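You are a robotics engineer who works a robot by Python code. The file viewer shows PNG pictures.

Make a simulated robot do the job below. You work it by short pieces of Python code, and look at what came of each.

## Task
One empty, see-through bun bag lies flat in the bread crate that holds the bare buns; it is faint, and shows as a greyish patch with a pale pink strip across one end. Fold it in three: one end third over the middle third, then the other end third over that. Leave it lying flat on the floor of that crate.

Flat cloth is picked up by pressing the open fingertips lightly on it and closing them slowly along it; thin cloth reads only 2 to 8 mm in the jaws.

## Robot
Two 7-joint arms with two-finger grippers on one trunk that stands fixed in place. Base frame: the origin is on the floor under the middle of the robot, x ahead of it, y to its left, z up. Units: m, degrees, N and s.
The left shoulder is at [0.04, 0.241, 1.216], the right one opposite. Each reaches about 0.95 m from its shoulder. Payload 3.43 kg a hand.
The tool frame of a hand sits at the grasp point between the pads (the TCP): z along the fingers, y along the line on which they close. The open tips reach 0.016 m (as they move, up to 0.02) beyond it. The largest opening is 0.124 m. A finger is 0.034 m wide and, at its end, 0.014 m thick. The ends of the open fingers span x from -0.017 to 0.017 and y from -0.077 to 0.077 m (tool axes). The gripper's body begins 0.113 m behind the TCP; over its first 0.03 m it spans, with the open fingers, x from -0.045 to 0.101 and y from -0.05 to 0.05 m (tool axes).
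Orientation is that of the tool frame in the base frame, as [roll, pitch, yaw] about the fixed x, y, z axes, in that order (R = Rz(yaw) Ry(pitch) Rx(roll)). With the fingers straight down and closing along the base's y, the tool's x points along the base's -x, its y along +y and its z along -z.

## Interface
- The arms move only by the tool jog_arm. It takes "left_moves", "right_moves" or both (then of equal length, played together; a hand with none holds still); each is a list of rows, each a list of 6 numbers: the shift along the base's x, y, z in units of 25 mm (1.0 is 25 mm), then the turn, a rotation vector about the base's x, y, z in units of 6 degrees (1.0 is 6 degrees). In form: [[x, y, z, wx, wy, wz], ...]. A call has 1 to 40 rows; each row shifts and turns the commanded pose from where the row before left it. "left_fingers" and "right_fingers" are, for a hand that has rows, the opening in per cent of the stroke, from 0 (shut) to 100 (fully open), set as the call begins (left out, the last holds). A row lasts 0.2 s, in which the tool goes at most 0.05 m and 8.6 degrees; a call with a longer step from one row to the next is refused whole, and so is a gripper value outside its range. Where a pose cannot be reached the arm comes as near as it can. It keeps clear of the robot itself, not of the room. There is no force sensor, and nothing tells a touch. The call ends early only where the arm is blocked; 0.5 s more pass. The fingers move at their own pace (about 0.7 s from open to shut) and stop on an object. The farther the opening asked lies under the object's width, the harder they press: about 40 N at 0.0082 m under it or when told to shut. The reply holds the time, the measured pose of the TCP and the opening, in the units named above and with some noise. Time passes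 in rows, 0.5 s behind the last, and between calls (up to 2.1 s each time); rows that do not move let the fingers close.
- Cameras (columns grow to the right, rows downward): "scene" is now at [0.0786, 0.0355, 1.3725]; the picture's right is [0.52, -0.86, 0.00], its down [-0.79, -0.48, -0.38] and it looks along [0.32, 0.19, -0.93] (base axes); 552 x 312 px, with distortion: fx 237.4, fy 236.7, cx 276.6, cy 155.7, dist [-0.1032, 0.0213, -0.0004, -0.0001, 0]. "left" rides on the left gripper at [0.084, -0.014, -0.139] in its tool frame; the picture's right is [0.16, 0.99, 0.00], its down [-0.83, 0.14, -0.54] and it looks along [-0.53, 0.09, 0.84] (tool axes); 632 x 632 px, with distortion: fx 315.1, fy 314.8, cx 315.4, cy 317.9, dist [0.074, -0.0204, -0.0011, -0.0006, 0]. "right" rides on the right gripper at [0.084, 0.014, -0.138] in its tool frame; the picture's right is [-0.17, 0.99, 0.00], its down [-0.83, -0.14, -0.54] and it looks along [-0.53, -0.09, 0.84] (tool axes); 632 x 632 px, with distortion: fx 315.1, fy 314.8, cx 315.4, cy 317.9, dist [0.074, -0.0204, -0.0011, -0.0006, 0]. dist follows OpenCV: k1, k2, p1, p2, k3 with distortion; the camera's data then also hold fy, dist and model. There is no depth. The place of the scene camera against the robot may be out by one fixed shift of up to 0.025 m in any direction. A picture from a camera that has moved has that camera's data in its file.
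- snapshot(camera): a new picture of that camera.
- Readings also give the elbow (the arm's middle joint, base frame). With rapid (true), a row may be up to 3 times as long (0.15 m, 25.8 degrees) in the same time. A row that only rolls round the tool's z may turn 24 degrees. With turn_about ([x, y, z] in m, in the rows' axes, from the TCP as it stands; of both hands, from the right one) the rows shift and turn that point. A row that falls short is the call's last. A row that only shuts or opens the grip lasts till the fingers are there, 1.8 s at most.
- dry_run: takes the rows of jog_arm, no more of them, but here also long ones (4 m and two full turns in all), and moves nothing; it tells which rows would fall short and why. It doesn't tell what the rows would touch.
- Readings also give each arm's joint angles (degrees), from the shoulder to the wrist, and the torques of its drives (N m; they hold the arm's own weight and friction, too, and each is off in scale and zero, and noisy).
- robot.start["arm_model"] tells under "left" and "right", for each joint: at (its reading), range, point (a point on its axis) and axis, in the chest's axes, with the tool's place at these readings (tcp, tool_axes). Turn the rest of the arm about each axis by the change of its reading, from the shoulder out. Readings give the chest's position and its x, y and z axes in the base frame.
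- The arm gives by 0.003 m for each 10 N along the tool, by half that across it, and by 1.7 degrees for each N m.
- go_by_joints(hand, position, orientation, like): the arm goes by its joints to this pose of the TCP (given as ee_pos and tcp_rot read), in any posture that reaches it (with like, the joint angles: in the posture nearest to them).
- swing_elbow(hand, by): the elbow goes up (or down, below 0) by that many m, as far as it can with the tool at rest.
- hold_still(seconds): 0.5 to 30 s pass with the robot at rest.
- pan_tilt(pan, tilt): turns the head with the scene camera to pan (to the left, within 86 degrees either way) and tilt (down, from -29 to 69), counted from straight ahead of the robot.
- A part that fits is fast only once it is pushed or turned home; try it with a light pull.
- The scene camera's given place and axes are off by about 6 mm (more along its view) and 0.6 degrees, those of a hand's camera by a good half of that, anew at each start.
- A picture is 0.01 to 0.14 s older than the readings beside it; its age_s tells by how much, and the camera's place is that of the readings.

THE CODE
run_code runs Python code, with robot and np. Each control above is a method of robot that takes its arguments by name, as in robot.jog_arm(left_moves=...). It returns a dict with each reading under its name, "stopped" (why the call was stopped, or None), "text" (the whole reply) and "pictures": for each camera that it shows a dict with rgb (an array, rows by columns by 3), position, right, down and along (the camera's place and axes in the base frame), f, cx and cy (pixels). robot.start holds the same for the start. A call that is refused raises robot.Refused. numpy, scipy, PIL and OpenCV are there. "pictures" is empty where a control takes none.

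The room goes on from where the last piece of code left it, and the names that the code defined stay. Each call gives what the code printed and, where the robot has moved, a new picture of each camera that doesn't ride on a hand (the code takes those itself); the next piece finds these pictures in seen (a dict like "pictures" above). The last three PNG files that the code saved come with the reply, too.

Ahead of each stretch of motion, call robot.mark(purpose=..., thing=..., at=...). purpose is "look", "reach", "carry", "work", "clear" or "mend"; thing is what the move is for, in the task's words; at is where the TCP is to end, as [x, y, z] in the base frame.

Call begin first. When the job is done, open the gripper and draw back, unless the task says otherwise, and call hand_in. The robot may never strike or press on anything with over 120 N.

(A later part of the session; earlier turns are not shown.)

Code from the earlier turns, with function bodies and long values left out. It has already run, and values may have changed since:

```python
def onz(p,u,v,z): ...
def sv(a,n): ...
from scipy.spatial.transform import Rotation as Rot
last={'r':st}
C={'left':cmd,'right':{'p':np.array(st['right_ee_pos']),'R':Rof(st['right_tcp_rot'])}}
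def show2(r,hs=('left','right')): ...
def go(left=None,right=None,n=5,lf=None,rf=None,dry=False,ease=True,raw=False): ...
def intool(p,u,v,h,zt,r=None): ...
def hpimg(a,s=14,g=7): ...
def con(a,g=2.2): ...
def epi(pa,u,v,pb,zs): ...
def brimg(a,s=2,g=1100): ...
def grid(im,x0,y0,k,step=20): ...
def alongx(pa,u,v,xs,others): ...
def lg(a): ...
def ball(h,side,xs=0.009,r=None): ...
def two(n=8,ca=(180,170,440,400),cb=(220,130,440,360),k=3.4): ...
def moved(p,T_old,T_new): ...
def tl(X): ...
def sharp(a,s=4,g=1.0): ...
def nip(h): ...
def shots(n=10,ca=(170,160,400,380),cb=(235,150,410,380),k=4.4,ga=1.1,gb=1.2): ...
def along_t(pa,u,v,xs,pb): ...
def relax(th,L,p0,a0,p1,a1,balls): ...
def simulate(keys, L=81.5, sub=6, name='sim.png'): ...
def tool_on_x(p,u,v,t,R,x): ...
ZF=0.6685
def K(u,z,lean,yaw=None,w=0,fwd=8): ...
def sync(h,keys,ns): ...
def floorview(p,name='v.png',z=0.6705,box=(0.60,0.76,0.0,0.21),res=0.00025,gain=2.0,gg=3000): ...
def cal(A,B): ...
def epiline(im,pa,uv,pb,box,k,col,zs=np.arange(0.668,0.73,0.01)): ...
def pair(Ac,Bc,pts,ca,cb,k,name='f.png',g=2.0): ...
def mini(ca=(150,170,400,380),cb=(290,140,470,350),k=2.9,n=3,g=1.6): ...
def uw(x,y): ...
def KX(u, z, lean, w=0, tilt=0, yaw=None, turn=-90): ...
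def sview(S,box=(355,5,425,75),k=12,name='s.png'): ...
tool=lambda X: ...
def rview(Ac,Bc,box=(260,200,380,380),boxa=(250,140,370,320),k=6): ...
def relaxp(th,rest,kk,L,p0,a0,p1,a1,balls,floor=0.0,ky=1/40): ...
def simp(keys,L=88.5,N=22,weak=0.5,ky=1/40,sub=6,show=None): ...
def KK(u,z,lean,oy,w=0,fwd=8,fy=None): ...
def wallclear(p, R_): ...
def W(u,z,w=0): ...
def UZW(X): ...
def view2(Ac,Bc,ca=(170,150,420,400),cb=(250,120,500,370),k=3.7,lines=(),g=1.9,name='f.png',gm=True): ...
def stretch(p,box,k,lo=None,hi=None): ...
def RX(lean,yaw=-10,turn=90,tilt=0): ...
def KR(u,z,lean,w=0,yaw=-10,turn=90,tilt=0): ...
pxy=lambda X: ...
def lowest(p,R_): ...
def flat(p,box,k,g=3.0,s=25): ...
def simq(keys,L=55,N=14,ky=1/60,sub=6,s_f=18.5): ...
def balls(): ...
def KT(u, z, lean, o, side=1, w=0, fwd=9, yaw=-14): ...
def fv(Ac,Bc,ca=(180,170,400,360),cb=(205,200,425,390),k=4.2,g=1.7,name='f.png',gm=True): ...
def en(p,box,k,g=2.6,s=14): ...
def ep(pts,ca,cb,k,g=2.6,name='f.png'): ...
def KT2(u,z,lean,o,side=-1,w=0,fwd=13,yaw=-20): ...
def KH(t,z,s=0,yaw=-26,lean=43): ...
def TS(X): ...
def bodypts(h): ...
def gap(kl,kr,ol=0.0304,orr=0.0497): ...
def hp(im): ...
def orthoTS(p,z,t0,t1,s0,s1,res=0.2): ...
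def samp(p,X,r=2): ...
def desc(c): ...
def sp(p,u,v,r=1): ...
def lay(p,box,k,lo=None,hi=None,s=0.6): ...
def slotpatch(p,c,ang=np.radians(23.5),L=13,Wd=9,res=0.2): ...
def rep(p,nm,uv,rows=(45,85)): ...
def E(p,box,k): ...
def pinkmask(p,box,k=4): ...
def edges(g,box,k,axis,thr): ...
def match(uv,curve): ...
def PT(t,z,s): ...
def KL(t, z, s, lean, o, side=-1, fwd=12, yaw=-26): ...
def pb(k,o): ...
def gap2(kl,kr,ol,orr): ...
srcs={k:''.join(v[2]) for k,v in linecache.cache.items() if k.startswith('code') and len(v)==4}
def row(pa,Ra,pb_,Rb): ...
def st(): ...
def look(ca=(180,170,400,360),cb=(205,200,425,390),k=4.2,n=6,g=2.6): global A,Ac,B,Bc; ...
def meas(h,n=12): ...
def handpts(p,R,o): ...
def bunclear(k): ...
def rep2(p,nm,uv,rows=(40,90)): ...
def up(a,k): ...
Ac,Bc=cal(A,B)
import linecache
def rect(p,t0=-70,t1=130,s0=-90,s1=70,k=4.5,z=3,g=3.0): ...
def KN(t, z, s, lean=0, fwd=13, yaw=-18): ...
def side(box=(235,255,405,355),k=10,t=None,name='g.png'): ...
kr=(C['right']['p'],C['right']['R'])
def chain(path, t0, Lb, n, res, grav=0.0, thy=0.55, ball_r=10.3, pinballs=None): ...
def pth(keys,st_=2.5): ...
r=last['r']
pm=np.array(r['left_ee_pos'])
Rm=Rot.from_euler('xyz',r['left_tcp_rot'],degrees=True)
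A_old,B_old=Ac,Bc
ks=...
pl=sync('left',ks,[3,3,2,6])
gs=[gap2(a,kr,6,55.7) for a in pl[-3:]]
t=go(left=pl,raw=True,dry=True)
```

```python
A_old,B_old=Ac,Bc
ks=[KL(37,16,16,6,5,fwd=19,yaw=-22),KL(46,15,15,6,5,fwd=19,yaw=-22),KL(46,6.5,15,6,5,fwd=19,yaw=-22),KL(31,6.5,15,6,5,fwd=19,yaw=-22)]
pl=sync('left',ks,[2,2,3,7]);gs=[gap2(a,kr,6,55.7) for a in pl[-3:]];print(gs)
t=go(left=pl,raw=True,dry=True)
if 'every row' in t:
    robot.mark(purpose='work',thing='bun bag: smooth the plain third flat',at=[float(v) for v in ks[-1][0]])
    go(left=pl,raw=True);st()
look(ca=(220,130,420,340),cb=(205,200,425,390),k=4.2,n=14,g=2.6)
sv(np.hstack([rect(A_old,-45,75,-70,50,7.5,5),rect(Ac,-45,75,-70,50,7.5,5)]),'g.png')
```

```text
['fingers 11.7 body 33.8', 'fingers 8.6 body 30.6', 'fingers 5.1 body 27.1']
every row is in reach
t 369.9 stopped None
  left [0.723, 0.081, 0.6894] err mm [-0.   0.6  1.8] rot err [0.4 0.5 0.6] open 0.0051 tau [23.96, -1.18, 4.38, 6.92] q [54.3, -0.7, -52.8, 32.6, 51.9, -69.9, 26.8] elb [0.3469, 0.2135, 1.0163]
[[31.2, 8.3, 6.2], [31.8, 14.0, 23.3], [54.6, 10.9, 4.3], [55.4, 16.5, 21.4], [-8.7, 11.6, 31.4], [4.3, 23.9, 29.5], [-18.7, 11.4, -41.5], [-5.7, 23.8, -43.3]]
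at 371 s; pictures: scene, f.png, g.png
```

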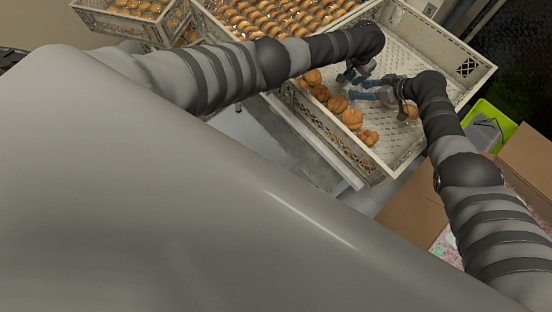

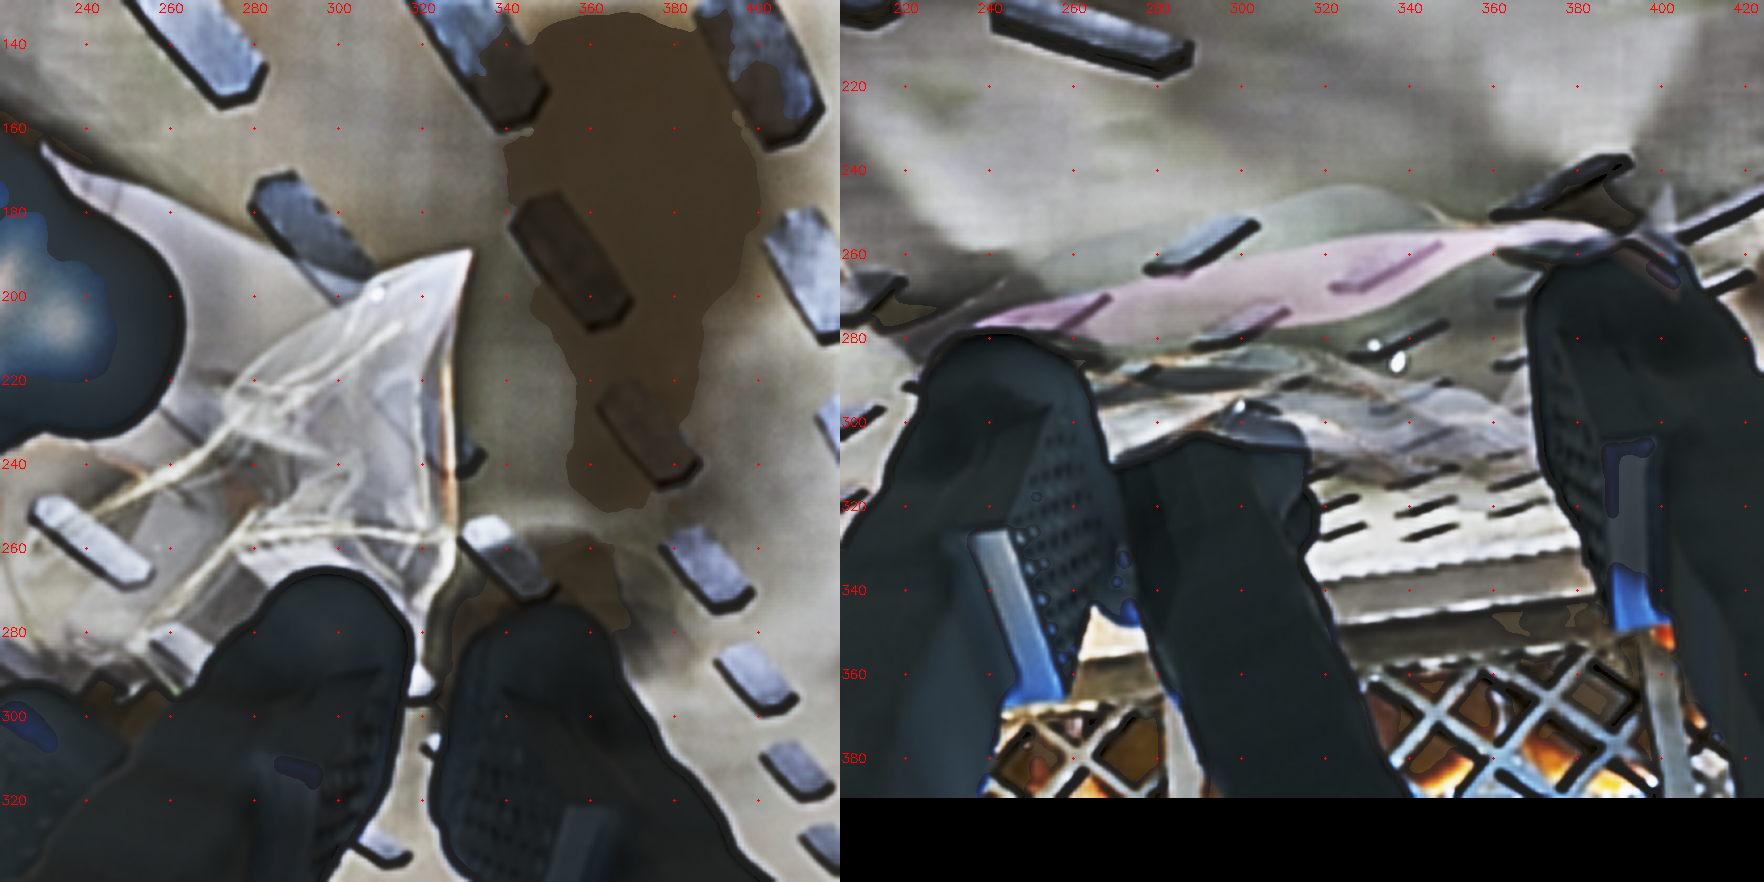

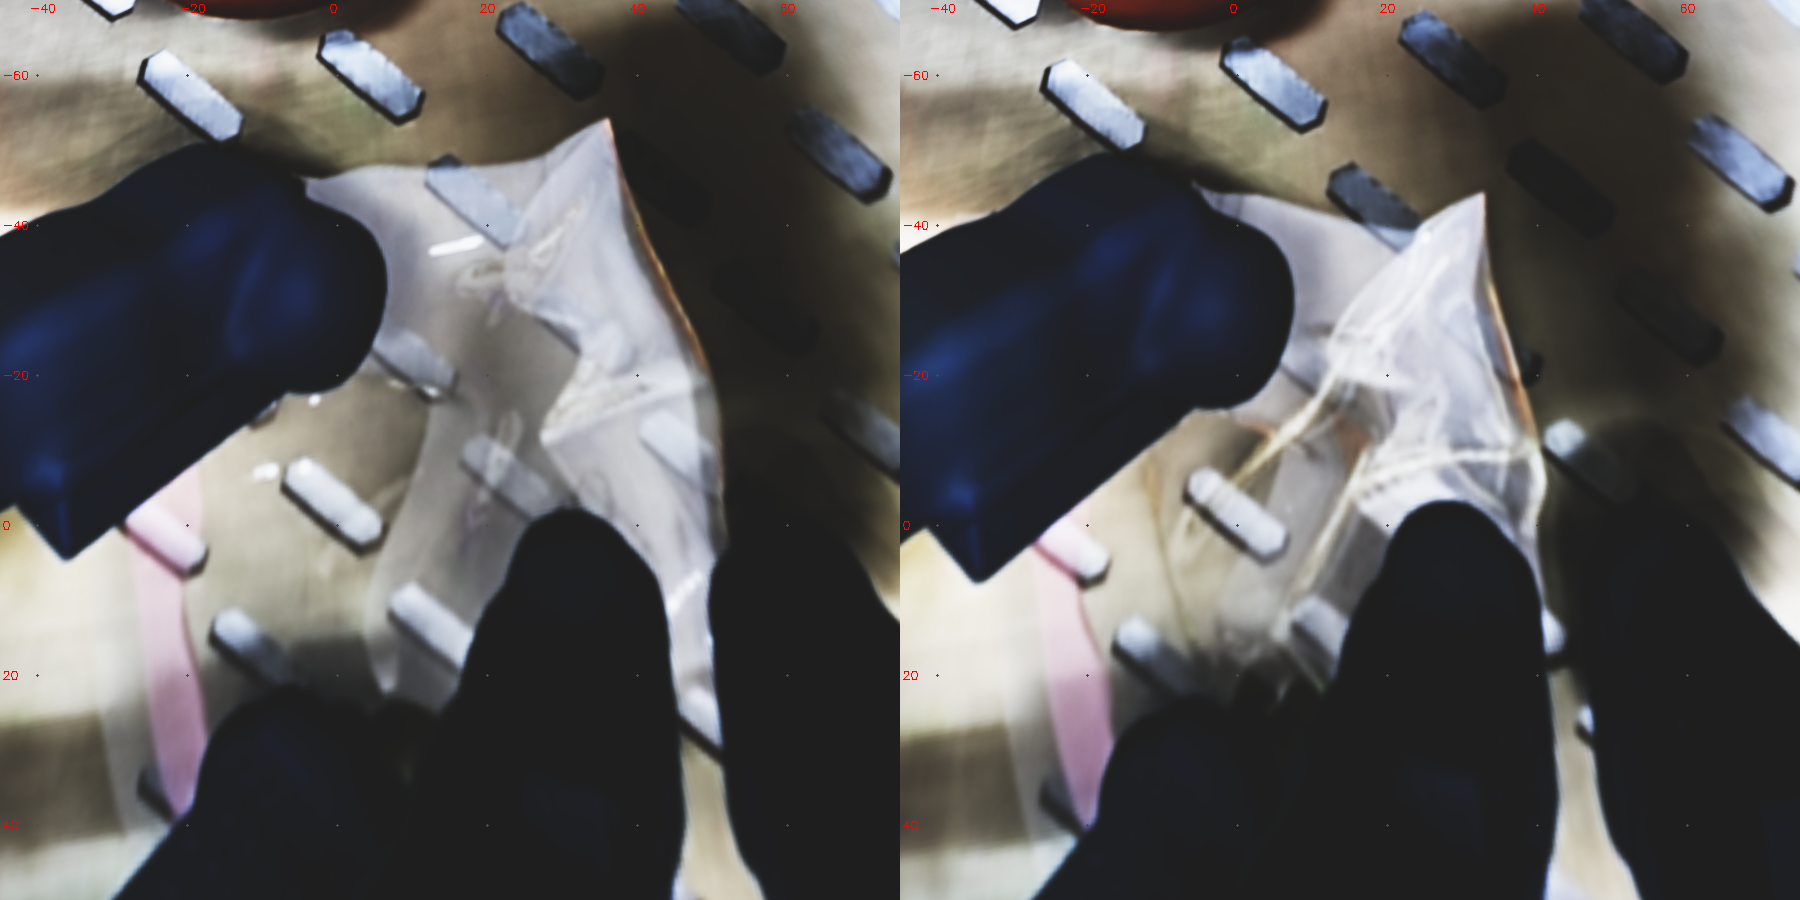

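```python
A_old,B_old=Ac,Bc
ks=[KL(48,6.5,15,6,5,fwd=19,yaw=-22)]
pl=sync('left',ks,[8])
robot.mark(purpose='mend',thing='bun bag: draw the base flat again',at=[float(v) for v in ks[-1][0]])
go(left=pl,raw=True);st()
look(ca=(190,130,390,340),cb=(205,200,425,390),k=4.2,n=14,g=2.6)
sv(np.hstack([rect(A_old,-45,75,-70,50,7.5,5),rect(Ac,-45,75,-70,50,7.5,5)]),'g.png')
```

```text
t 372.7 stopped None
  left [0.7298, 0.0949, 0.6906] err mm [-0.7 -0.8  3. ] rot err [0.3 0.5 0.6] open 0.0059 tau [24.99, 0.07, 4.53, 5.49] q [55.2, -0.4, -52.0, 30.2, 52.6, -68.4, 23.8] elb [0.3495, 0.2159, 1.0214]
[[46.2, 9.5, 6.2], [47.0, 15.1, 23.3], [70.4, 12.1, 4.3], [71.2, 17.7, 21.5], [-8.5, 11.6, 31.8], [4.5, 23.9, 29.9], [-18.6, 11.4, -41.8], [-5.7, 23.8, -43.7]]
at 373 s; pictures: scene, f.png, g.png
```

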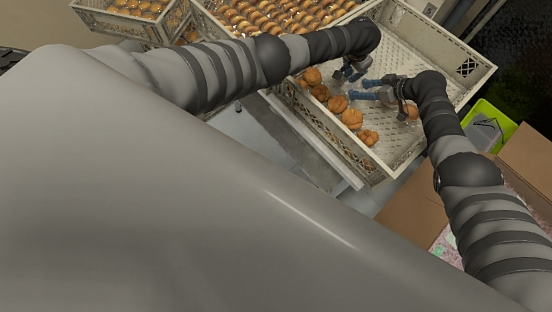

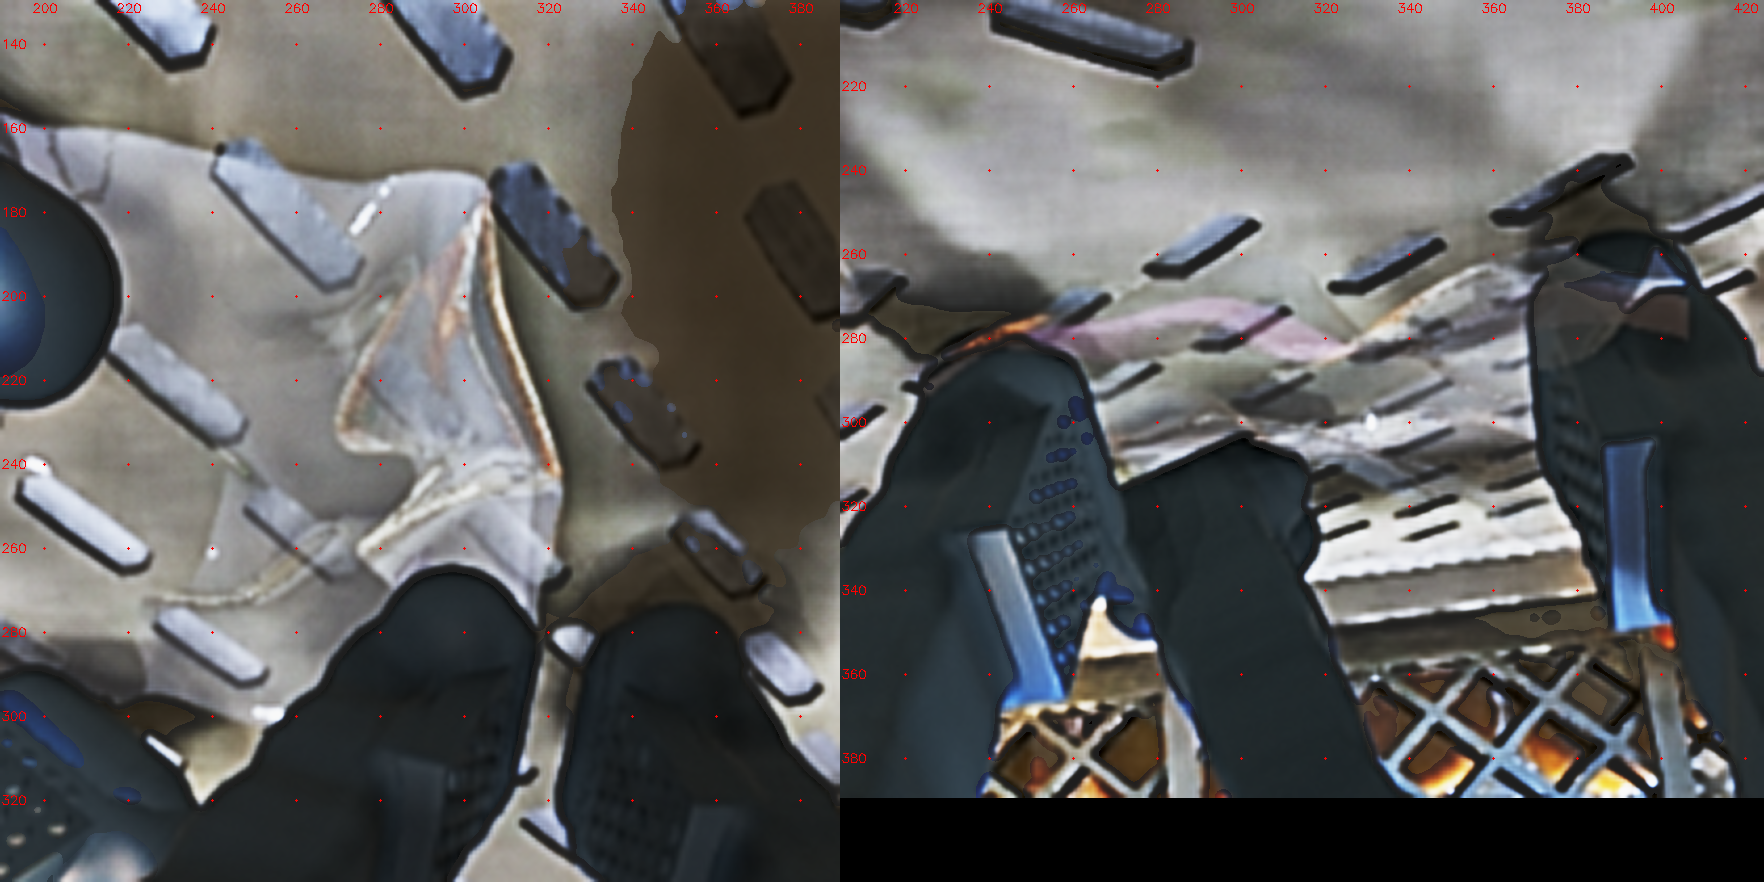

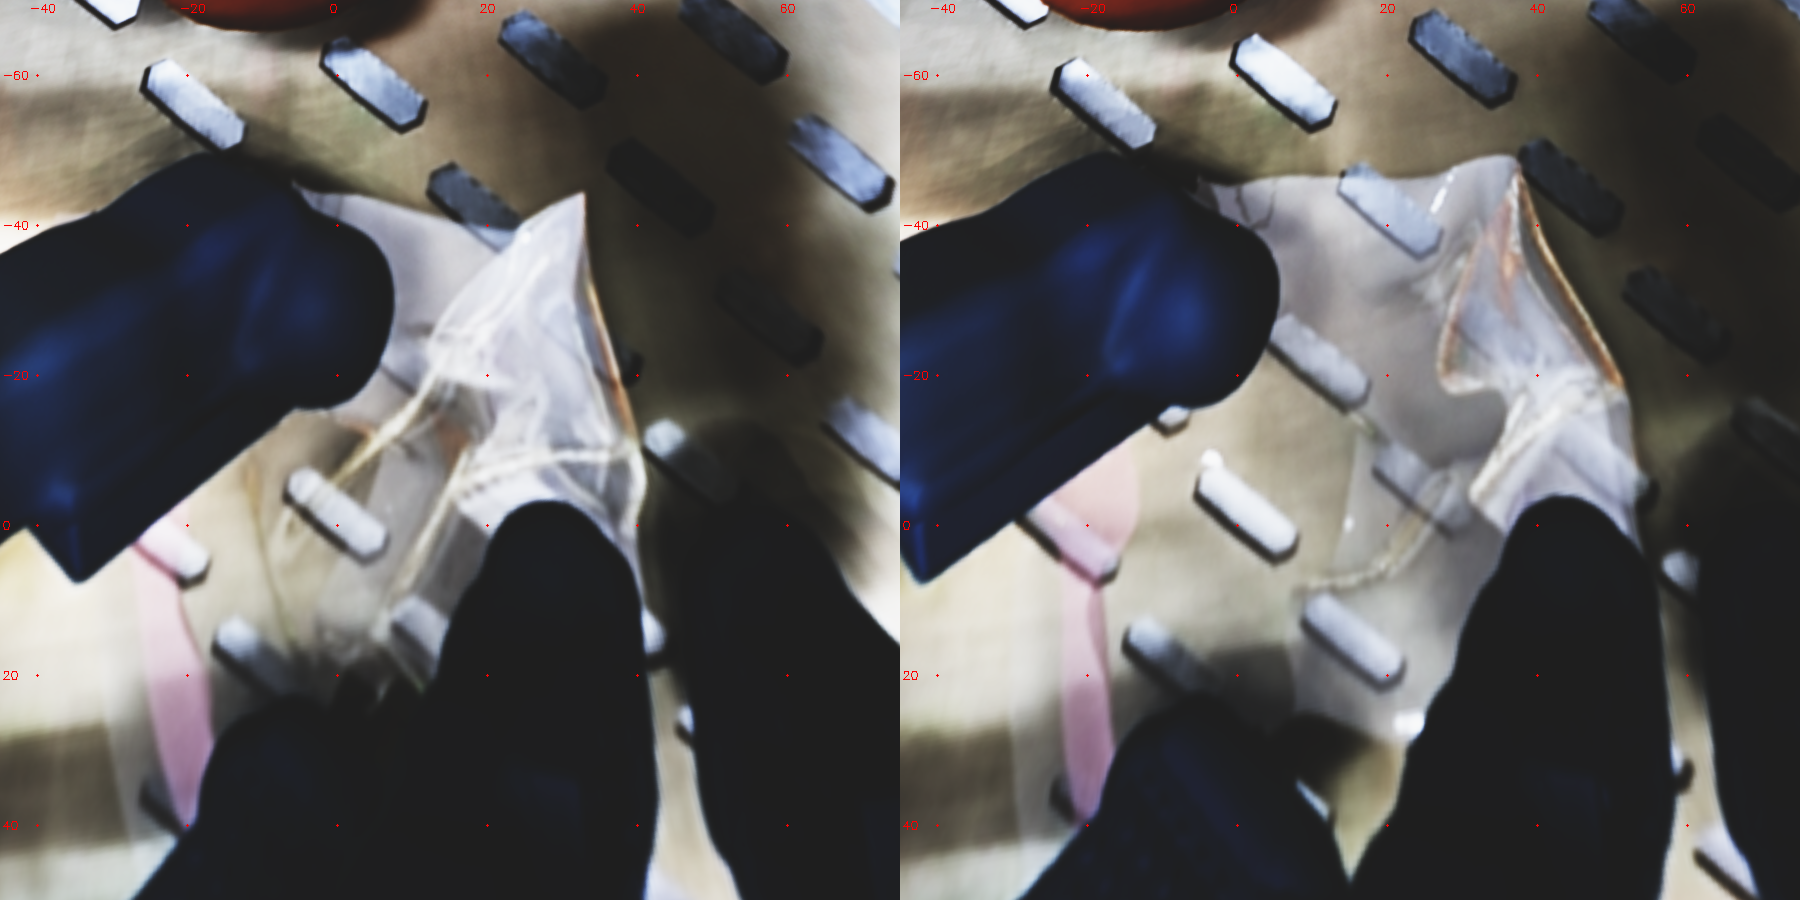

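```python
import datetime;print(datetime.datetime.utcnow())
ep([(270,232),(285,238),(276,261),(288,200),(305,177)],(250,160,340,280),(305,275,400,345),8,2.6)
for uv in ((270,232),(273,218),(288,198),(285,238),(276,261)):
    print(uv,[TS(onz(Ac,*uv,ZF+z/1000)).tolist() for z in(10,15,20,25,30)])
side(t=26,name='g.png')
```

```text
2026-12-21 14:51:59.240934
Traceback (most recent call last):
  File "code101", line 12, in ep
    cv2.circle(a,tuple(int(v) for v in (np.array(uv)-ca[:2]+0.5)*k),6,col,1);epiline(b,Ac,uv,Bc,np.array(cb),k,col)
                                                                             ~~~~~~~^^^^^^^^^^^^^^^^^^^^^^^^^^^^^^^
  File "code42", line 7, in epiline
    pts=np.array([proj(pb,onz(pa,*uv,z)) for z in zs]);pts=((pts-box[:2]+0.5)*k).astype(np.int32)
                          ~~~^^^^^^^^^^
  File "code2", line 15, in onz
    d=ray(p,u,v); o=np.array(p['position']); return o+d*(z-o[2])/d[2]
  File "code2", line 13, in ray
    d=Rm(p).T@np.array([n[0],n[1],1.]); return d/np.linalg.norm(d)
      ~~^^^
TypeError: 'scipy.spatial.transform._rotation.Rotation' object is not callable
at 373 s; pictures: none, as the robot has not moved
```

```python
src=''.join(linecache.cache['code2'][2]) if 'code2' in linecache.cache else srcs['code2']
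print([l for l in src.splitlines() if 'def Rm' in l or 'Rm(' in l])
def Rm(p): return np.array([p['right'],p['down'],p['along']])
ep([(270,232),(285,238),(276,261),(288,200),(305,177)],(250,160,340,280),(305,275,400,345),8,2.6)
for uv in ((270,232),(273,218),(288,198),(285,238),(276,261)):
    print(uv,[TS(onz(Ac,*uv,ZF+z/1000)).tolist() for z in(10,15,20,25,30)])
side(t=26,name='g.png')
```

```text
["def Rm(p): return np.array([p['right'],p['down'],p['along']],float)", '    d=Rm(p).T@np.array([n[0],n[1],1.]); return d/np.linalg.norm(d)', "    c=(X.reshape(-1,3)-p['position'])@Rm(p).T"]
(270, 232) [[26.8, 10.0, -23.7], [26.6, 15.0, -27.4], [26.4, 20.0, -31.2], [26.2, 25.0, -34.9], [26.0, 30.0, -38.7]]
(273, 218) [[27.2, 10.0, -30.7], [27.0, 15.0, -34.2], [26.8, 20.0, -37.6], [26.5, 25.0, -41.0], [26.4, 30.0, -44.5]]
(288, 198) [[31.8, 10.0, -40.6], [31.4, 15.0, -43.6], [31.0, 20.0, -46.6], [30.6, 25.0, -49.7], [30.2, 30.0, -52.6]]
(285, 238) [[33.4, 10.0, -21.9], [32.9, 15.0, -25.7], [32.5, 20.0, -29.5], [32.0, 25.0, -33.4], [31.5, 30.0, -37.2]]
(276, 261) [[31.2, 10.0, -8.2], [30.9, 15.0, -12.6], [30.4, 20.0, -17.0], [30.1, 25.0, -21.4], [29.7, 30.0, -25.8]]
at 373 s; pictures: f.png, g.png
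```

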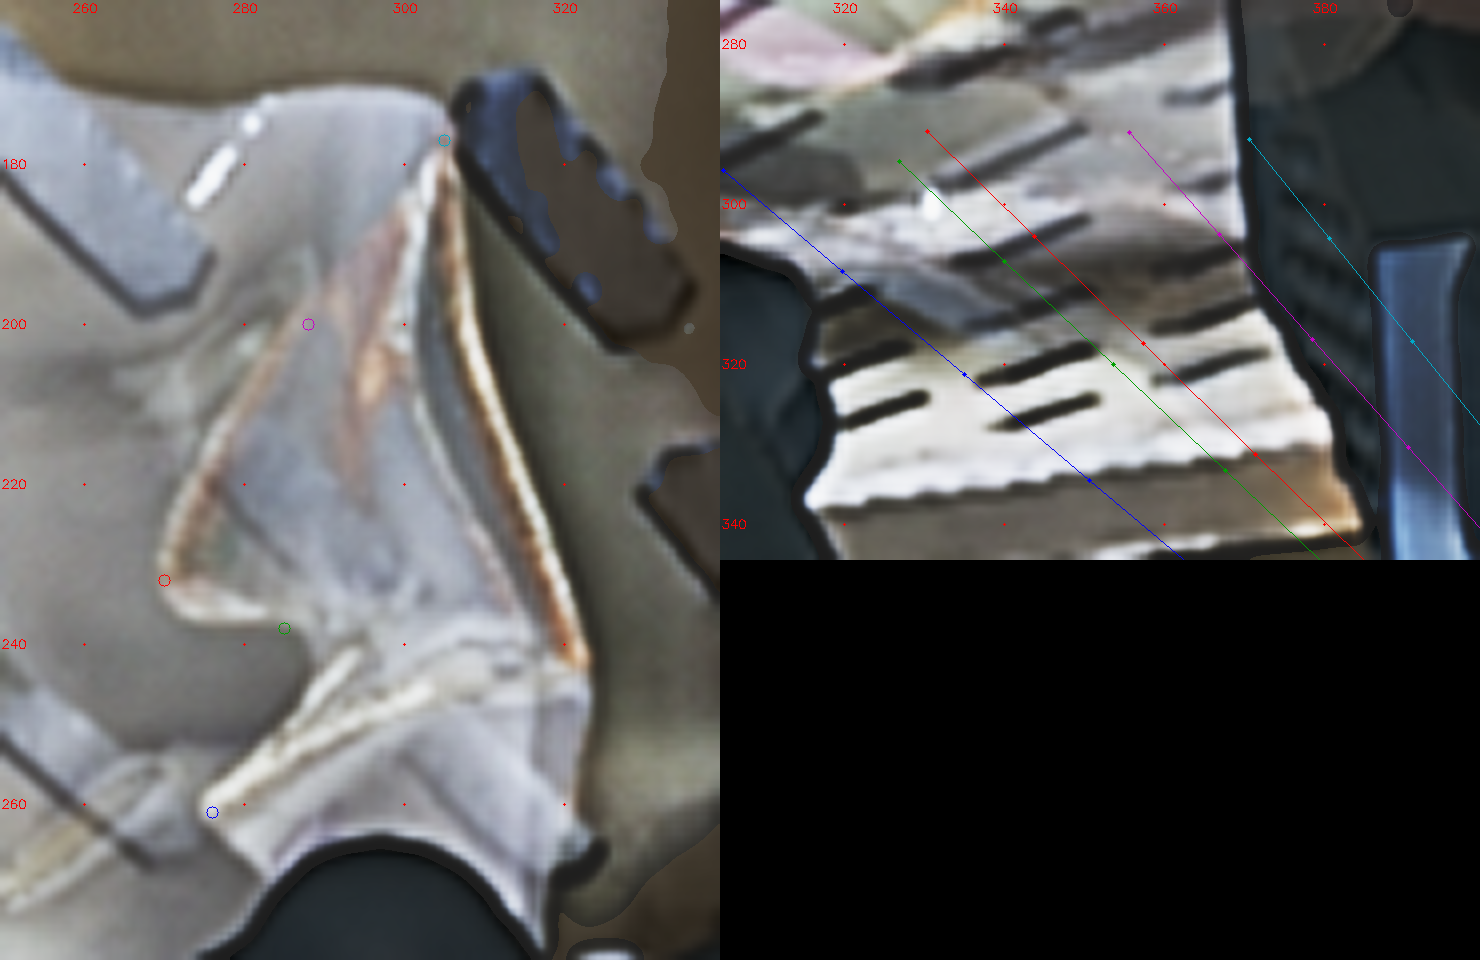

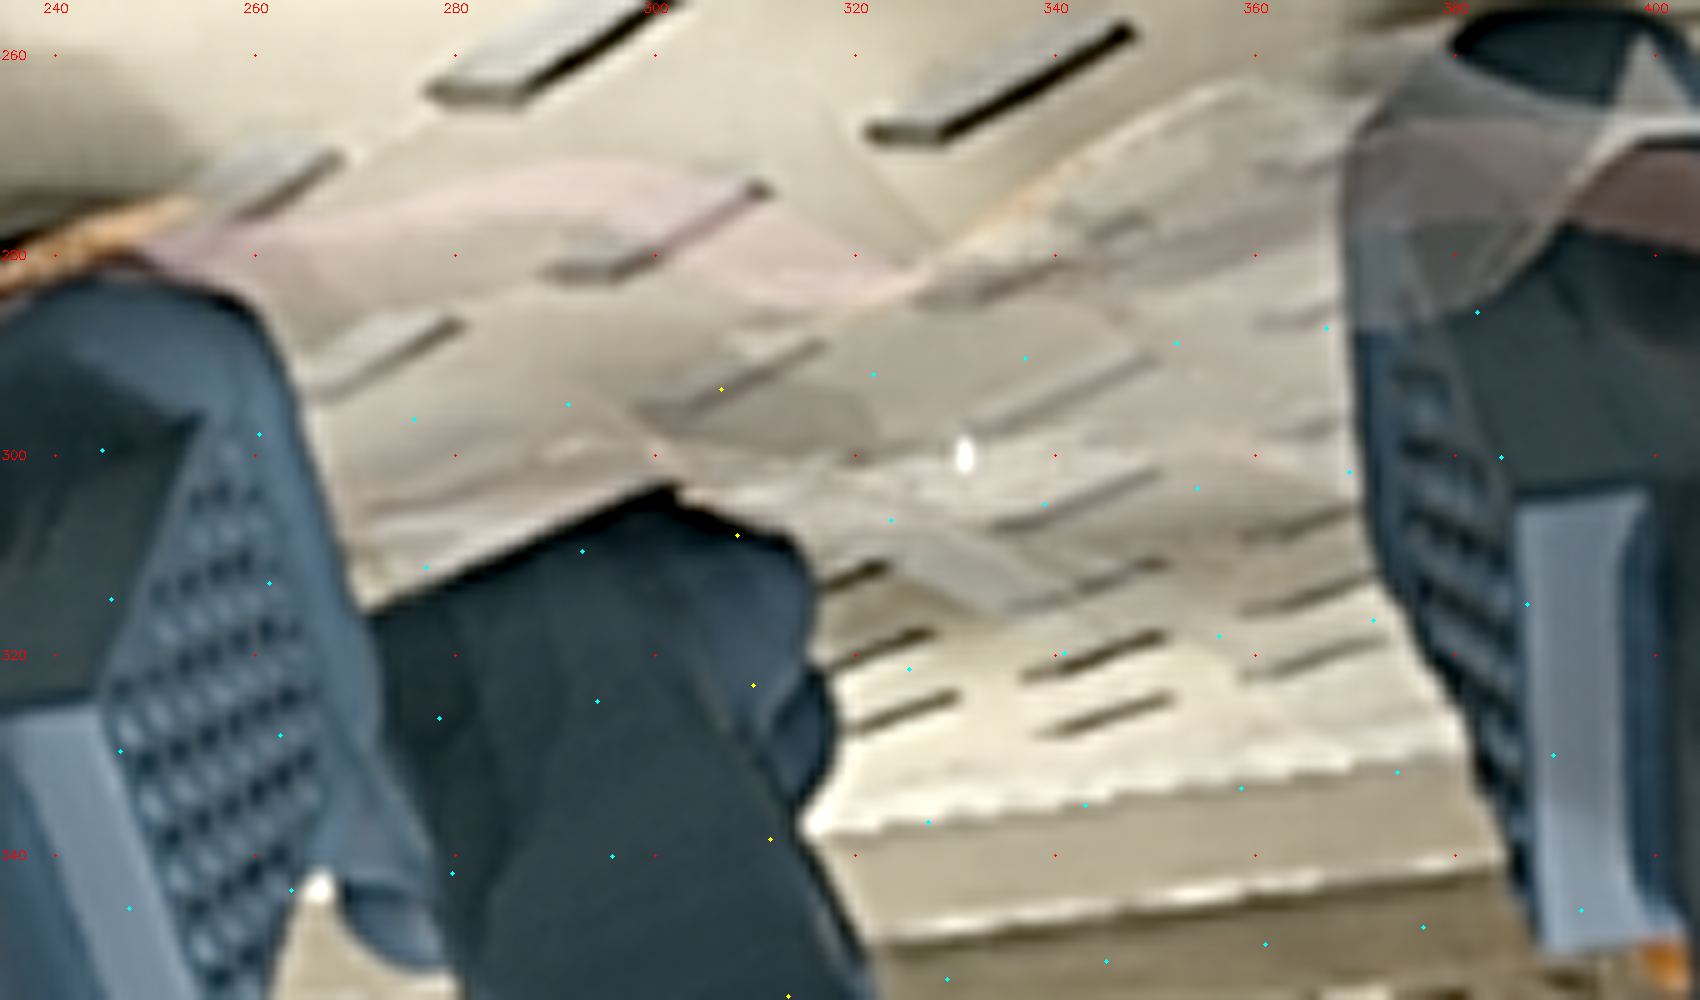

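```python
A_old,B_old=Ac,Bc
ks=[KL(47,20,14,6,5,fwd=18,yaw=-22),KN(54,42,0,3,fwd=15,yaw=-22),KN(48,48,-22,0,fwd=12,yaw=-22)]
pl=sync('left',ks,[3,3,4]);gs=[gap2(a,kr,20,55.7) for a in pl[-3:]];print(gs)
t=go(left=pl,raw=True,dry=True)
if 'every row' in t:
    robot.mark(purpose='mend',thing='bun bag: take the plain edge again',at=[float(v) for v in ks[-1][0]])
    go(left=pl,raw=True,lf=16);st()
look(ca=(220,160,400,360),cb=(205,200,425,390),k=4.4,n=14,g=2.6)
sv(np.hstack([rect(A_old,-45,75,-70,50,7.5,5),rect(Ac,-45,75,-70,50,7.5,5)]),'g.png');side(t=26,name='b.png')
```

```text
['fingers 23.4 body 57.8', 'fingers 21.0 body 59.7', 'fingers 19.6 body 61.5']
every row is in reach
t 375.2 stopped None
  left [0.6932, 0.103, 0.7252] err mm [-0.9  1.5 -0.1] rot err [0.  0.3 0.2] open 0.0196 tau [26.82, -0.49, 6.24, 7.56] q [53.0, 6.0, -48.3, 46.0, 64.6, -88.7, 32.0] elb [0.3456, 0.2582, 1.0094]
[[29.2, 46.1, -30.9], [30.5, 49.7, -13.3], [67.3, 46.0, -33.7], [68.6, 49.7, -16.1], [-8.6, 11.6, 31.8], [4.4, 23.9, 29.9], [-18.7, 11.4, -41.8], [-5.8, 23.8, -43.6]]
at 375 s; pictures: scene, f.png, g.png, b.png
```

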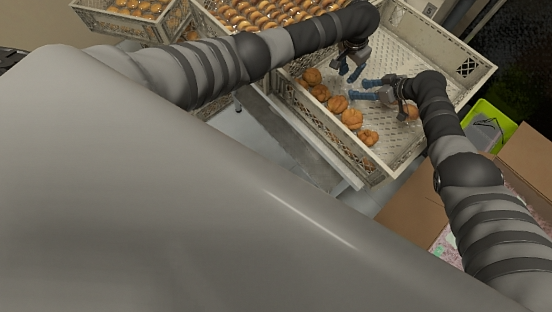

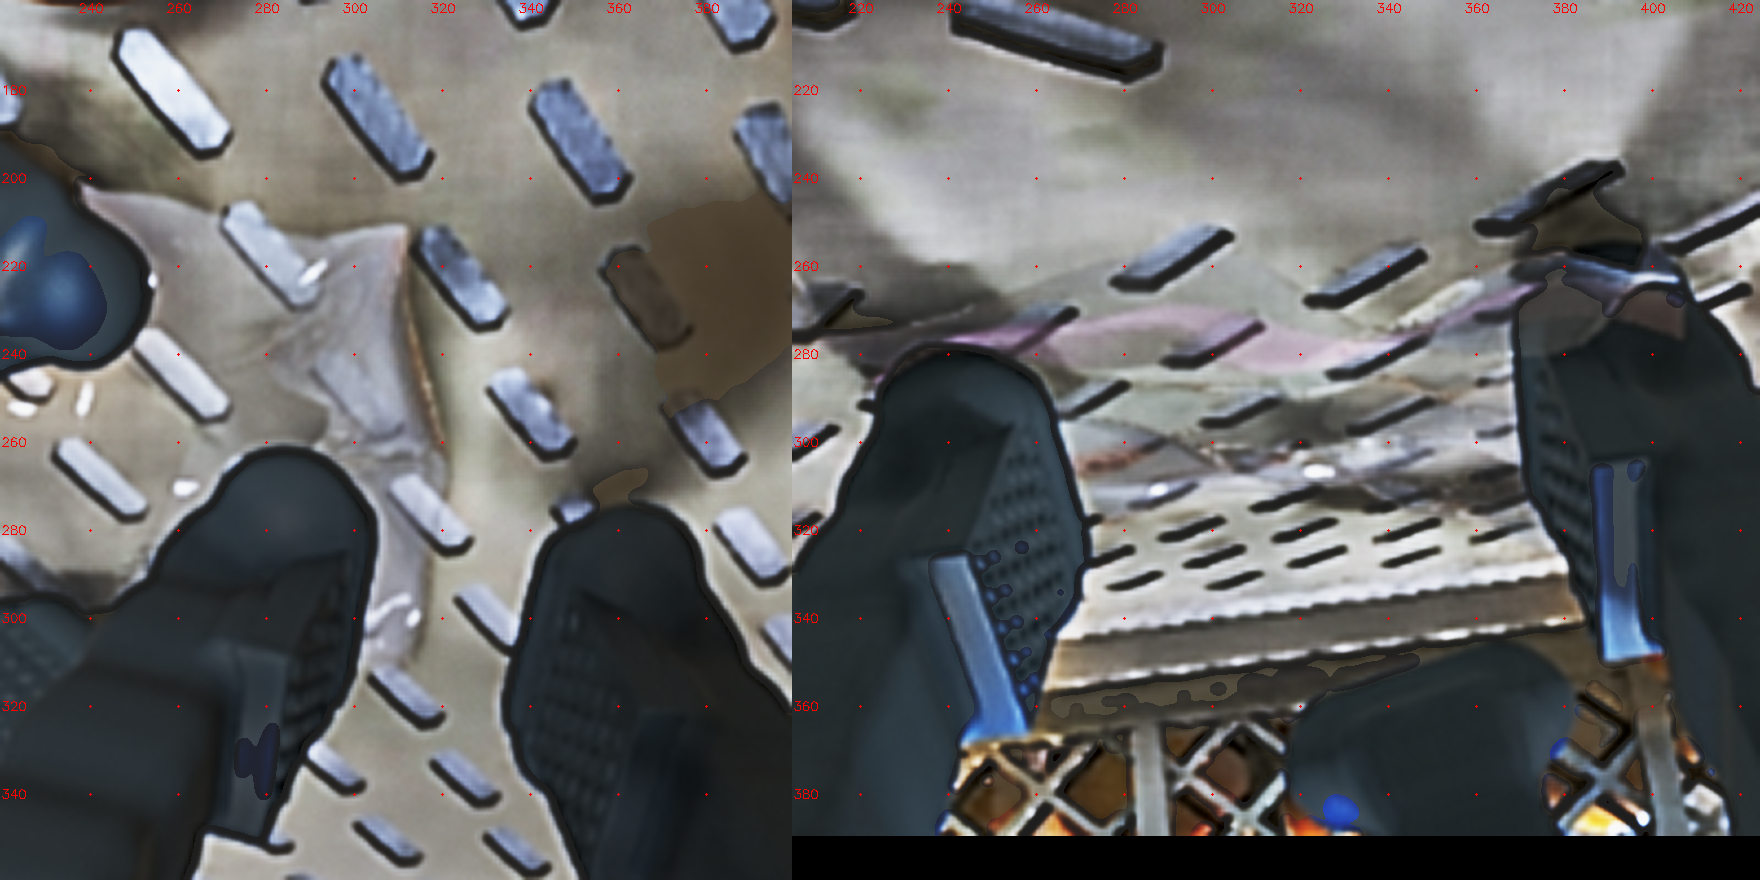

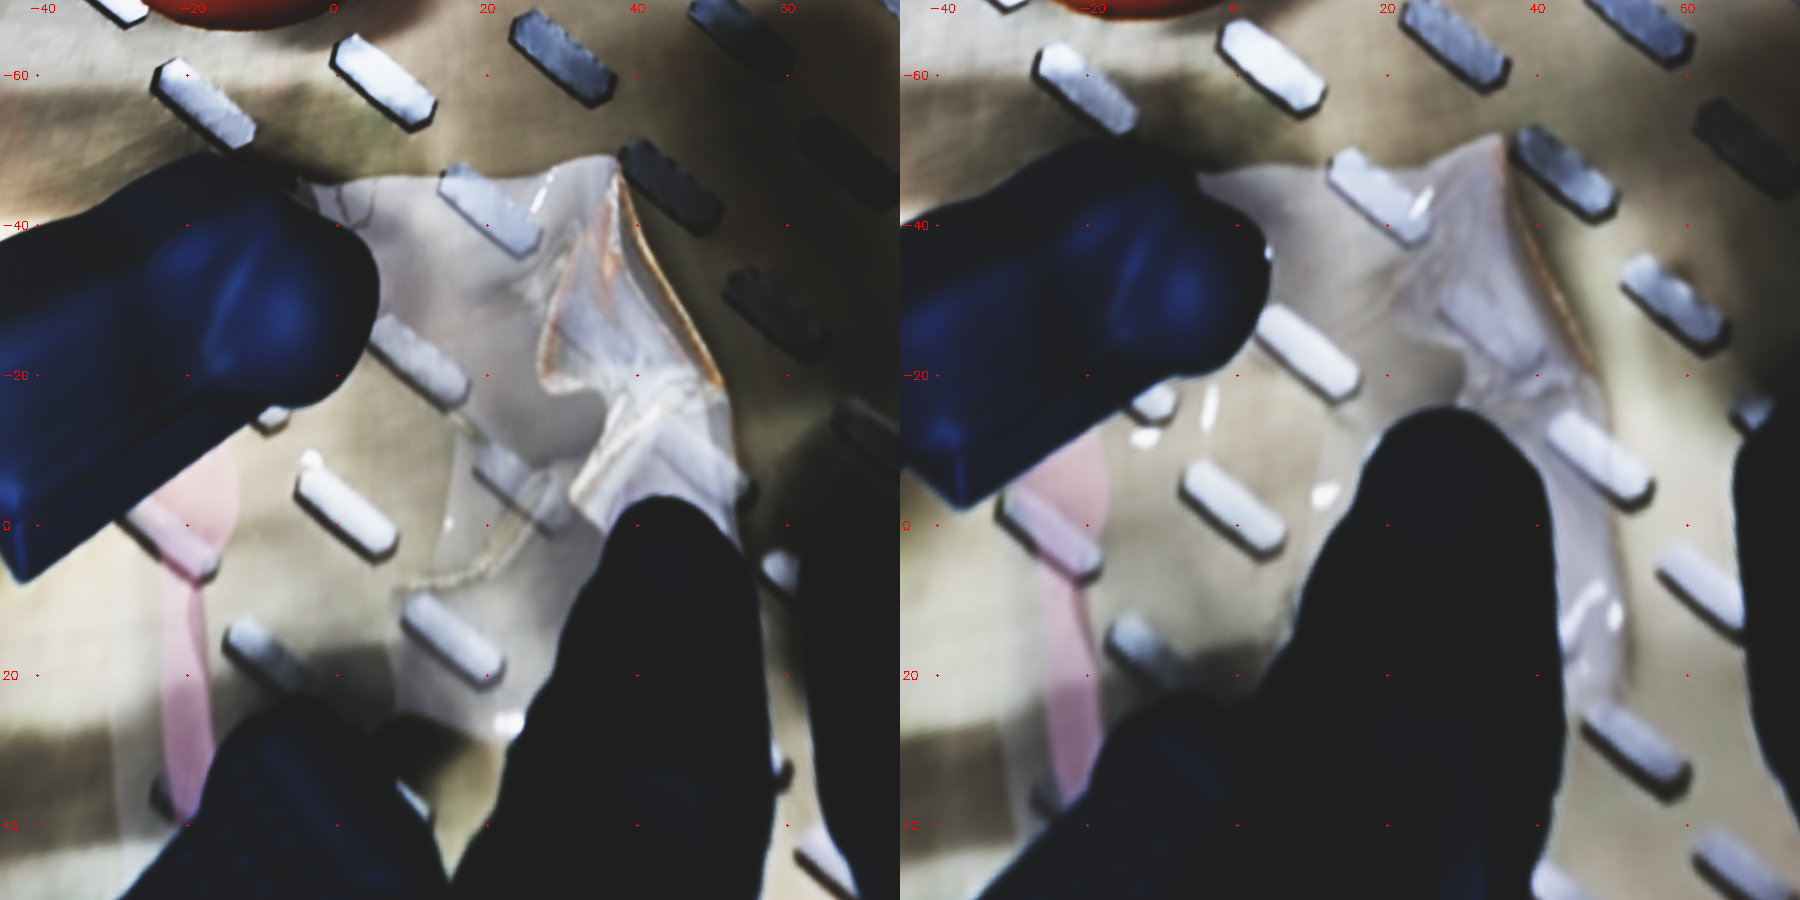

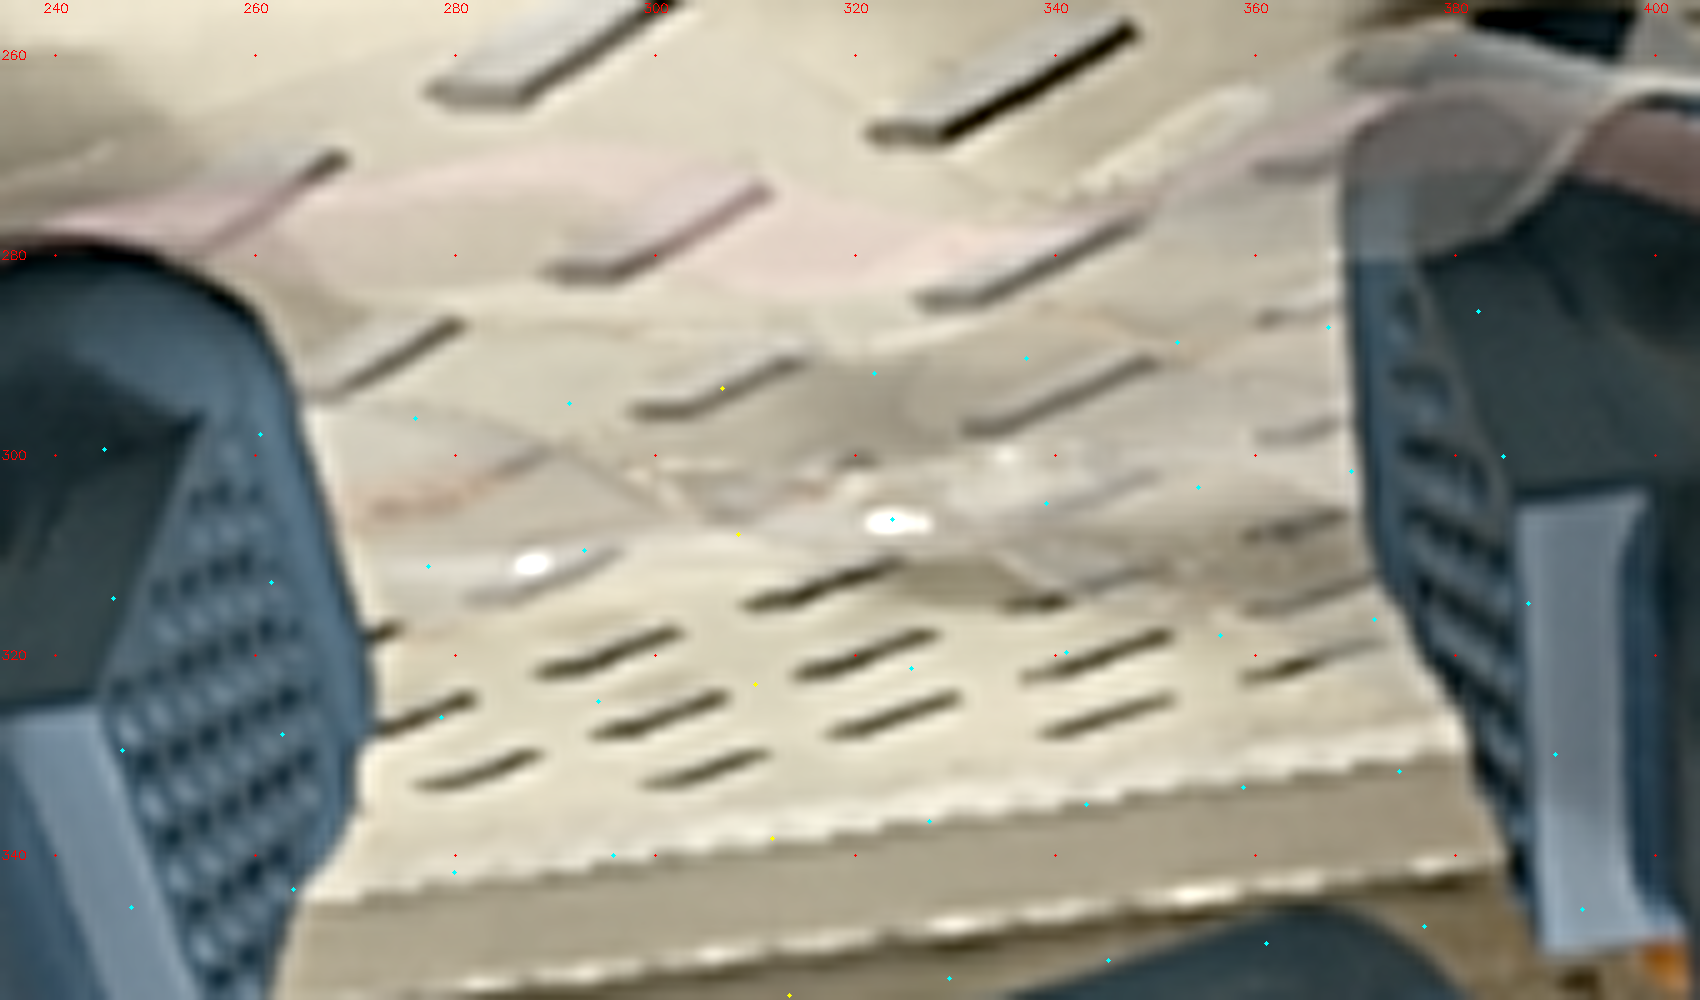

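```python
A_old,B_old=Ac,Bc
o_=27
ks=[KL(14,40,-15,2,o_,fwd=11,yaw=-24),KL(10,24,-13,2,o_,fwd=11,yaw=-24),KL(11,12,-14,2,o_,fwd=11,yaw=-24),KL(21,12,-23,2,o_,fwd=11,yaw=-24),KL(33,14,-25,2,o_,fwd=11,yaw=-24)]
pl=sync('left',ks,[3,3,3,4,5]);gs=[gap2(a,kr,o_,55.7) for a in pl];print(gs)
t=go(left=pl,raw=True,dry=True)
if 'every row' in t and min(float(g_.split()[1]) for g_ in gs)>3 and min(float(g_.split()[3]) for g_ in gs)>6:
    robot.mark(purpose='mend',thing='bun bag: take the plain edge again',at=[float(v) for v in ks[-1][0]])
    go(left=pl,raw=True,lf=22);st()
look(ca=(220,180,400,380),cb=(205,200,425,390),k=4.4,n=14,g=2.6)
sv(np.hstack([rect(A_old,-45,75,-70,50,7.5,5),rect(Ac,-45,75,-70,50,7.5,5)]),'g.png')
```

```text
['fingers 13.2 body 55.8', 'fingers 9.4 body 50.2', 'fingers 6.8 body 45.6', 'fingers 6.0 body 41.8', 'fingers 5.0 body 37.5', 'fingers 4.3 body 34.0', 'fingers 2.8 body 31.5', 'fingers 1.1 body 30.0', 'fingers 2.3 body 30.0', 'fingers 2.3 body 31.5', 'fingers 2.4 body 34.4', 'fingers 2.4 body 38.0', 'fingers 3.8 body 41.2', 'fingers 6.3 body 43.6', 'fingers 8.8 body 46.1', 'fingers 11.3 body 48.5', 'fingers 13.6 body 51.0', 'fingers 15.8 body 53.4']
every row is in reach
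at 375 s; pictures: scene, f.png, g.png
```

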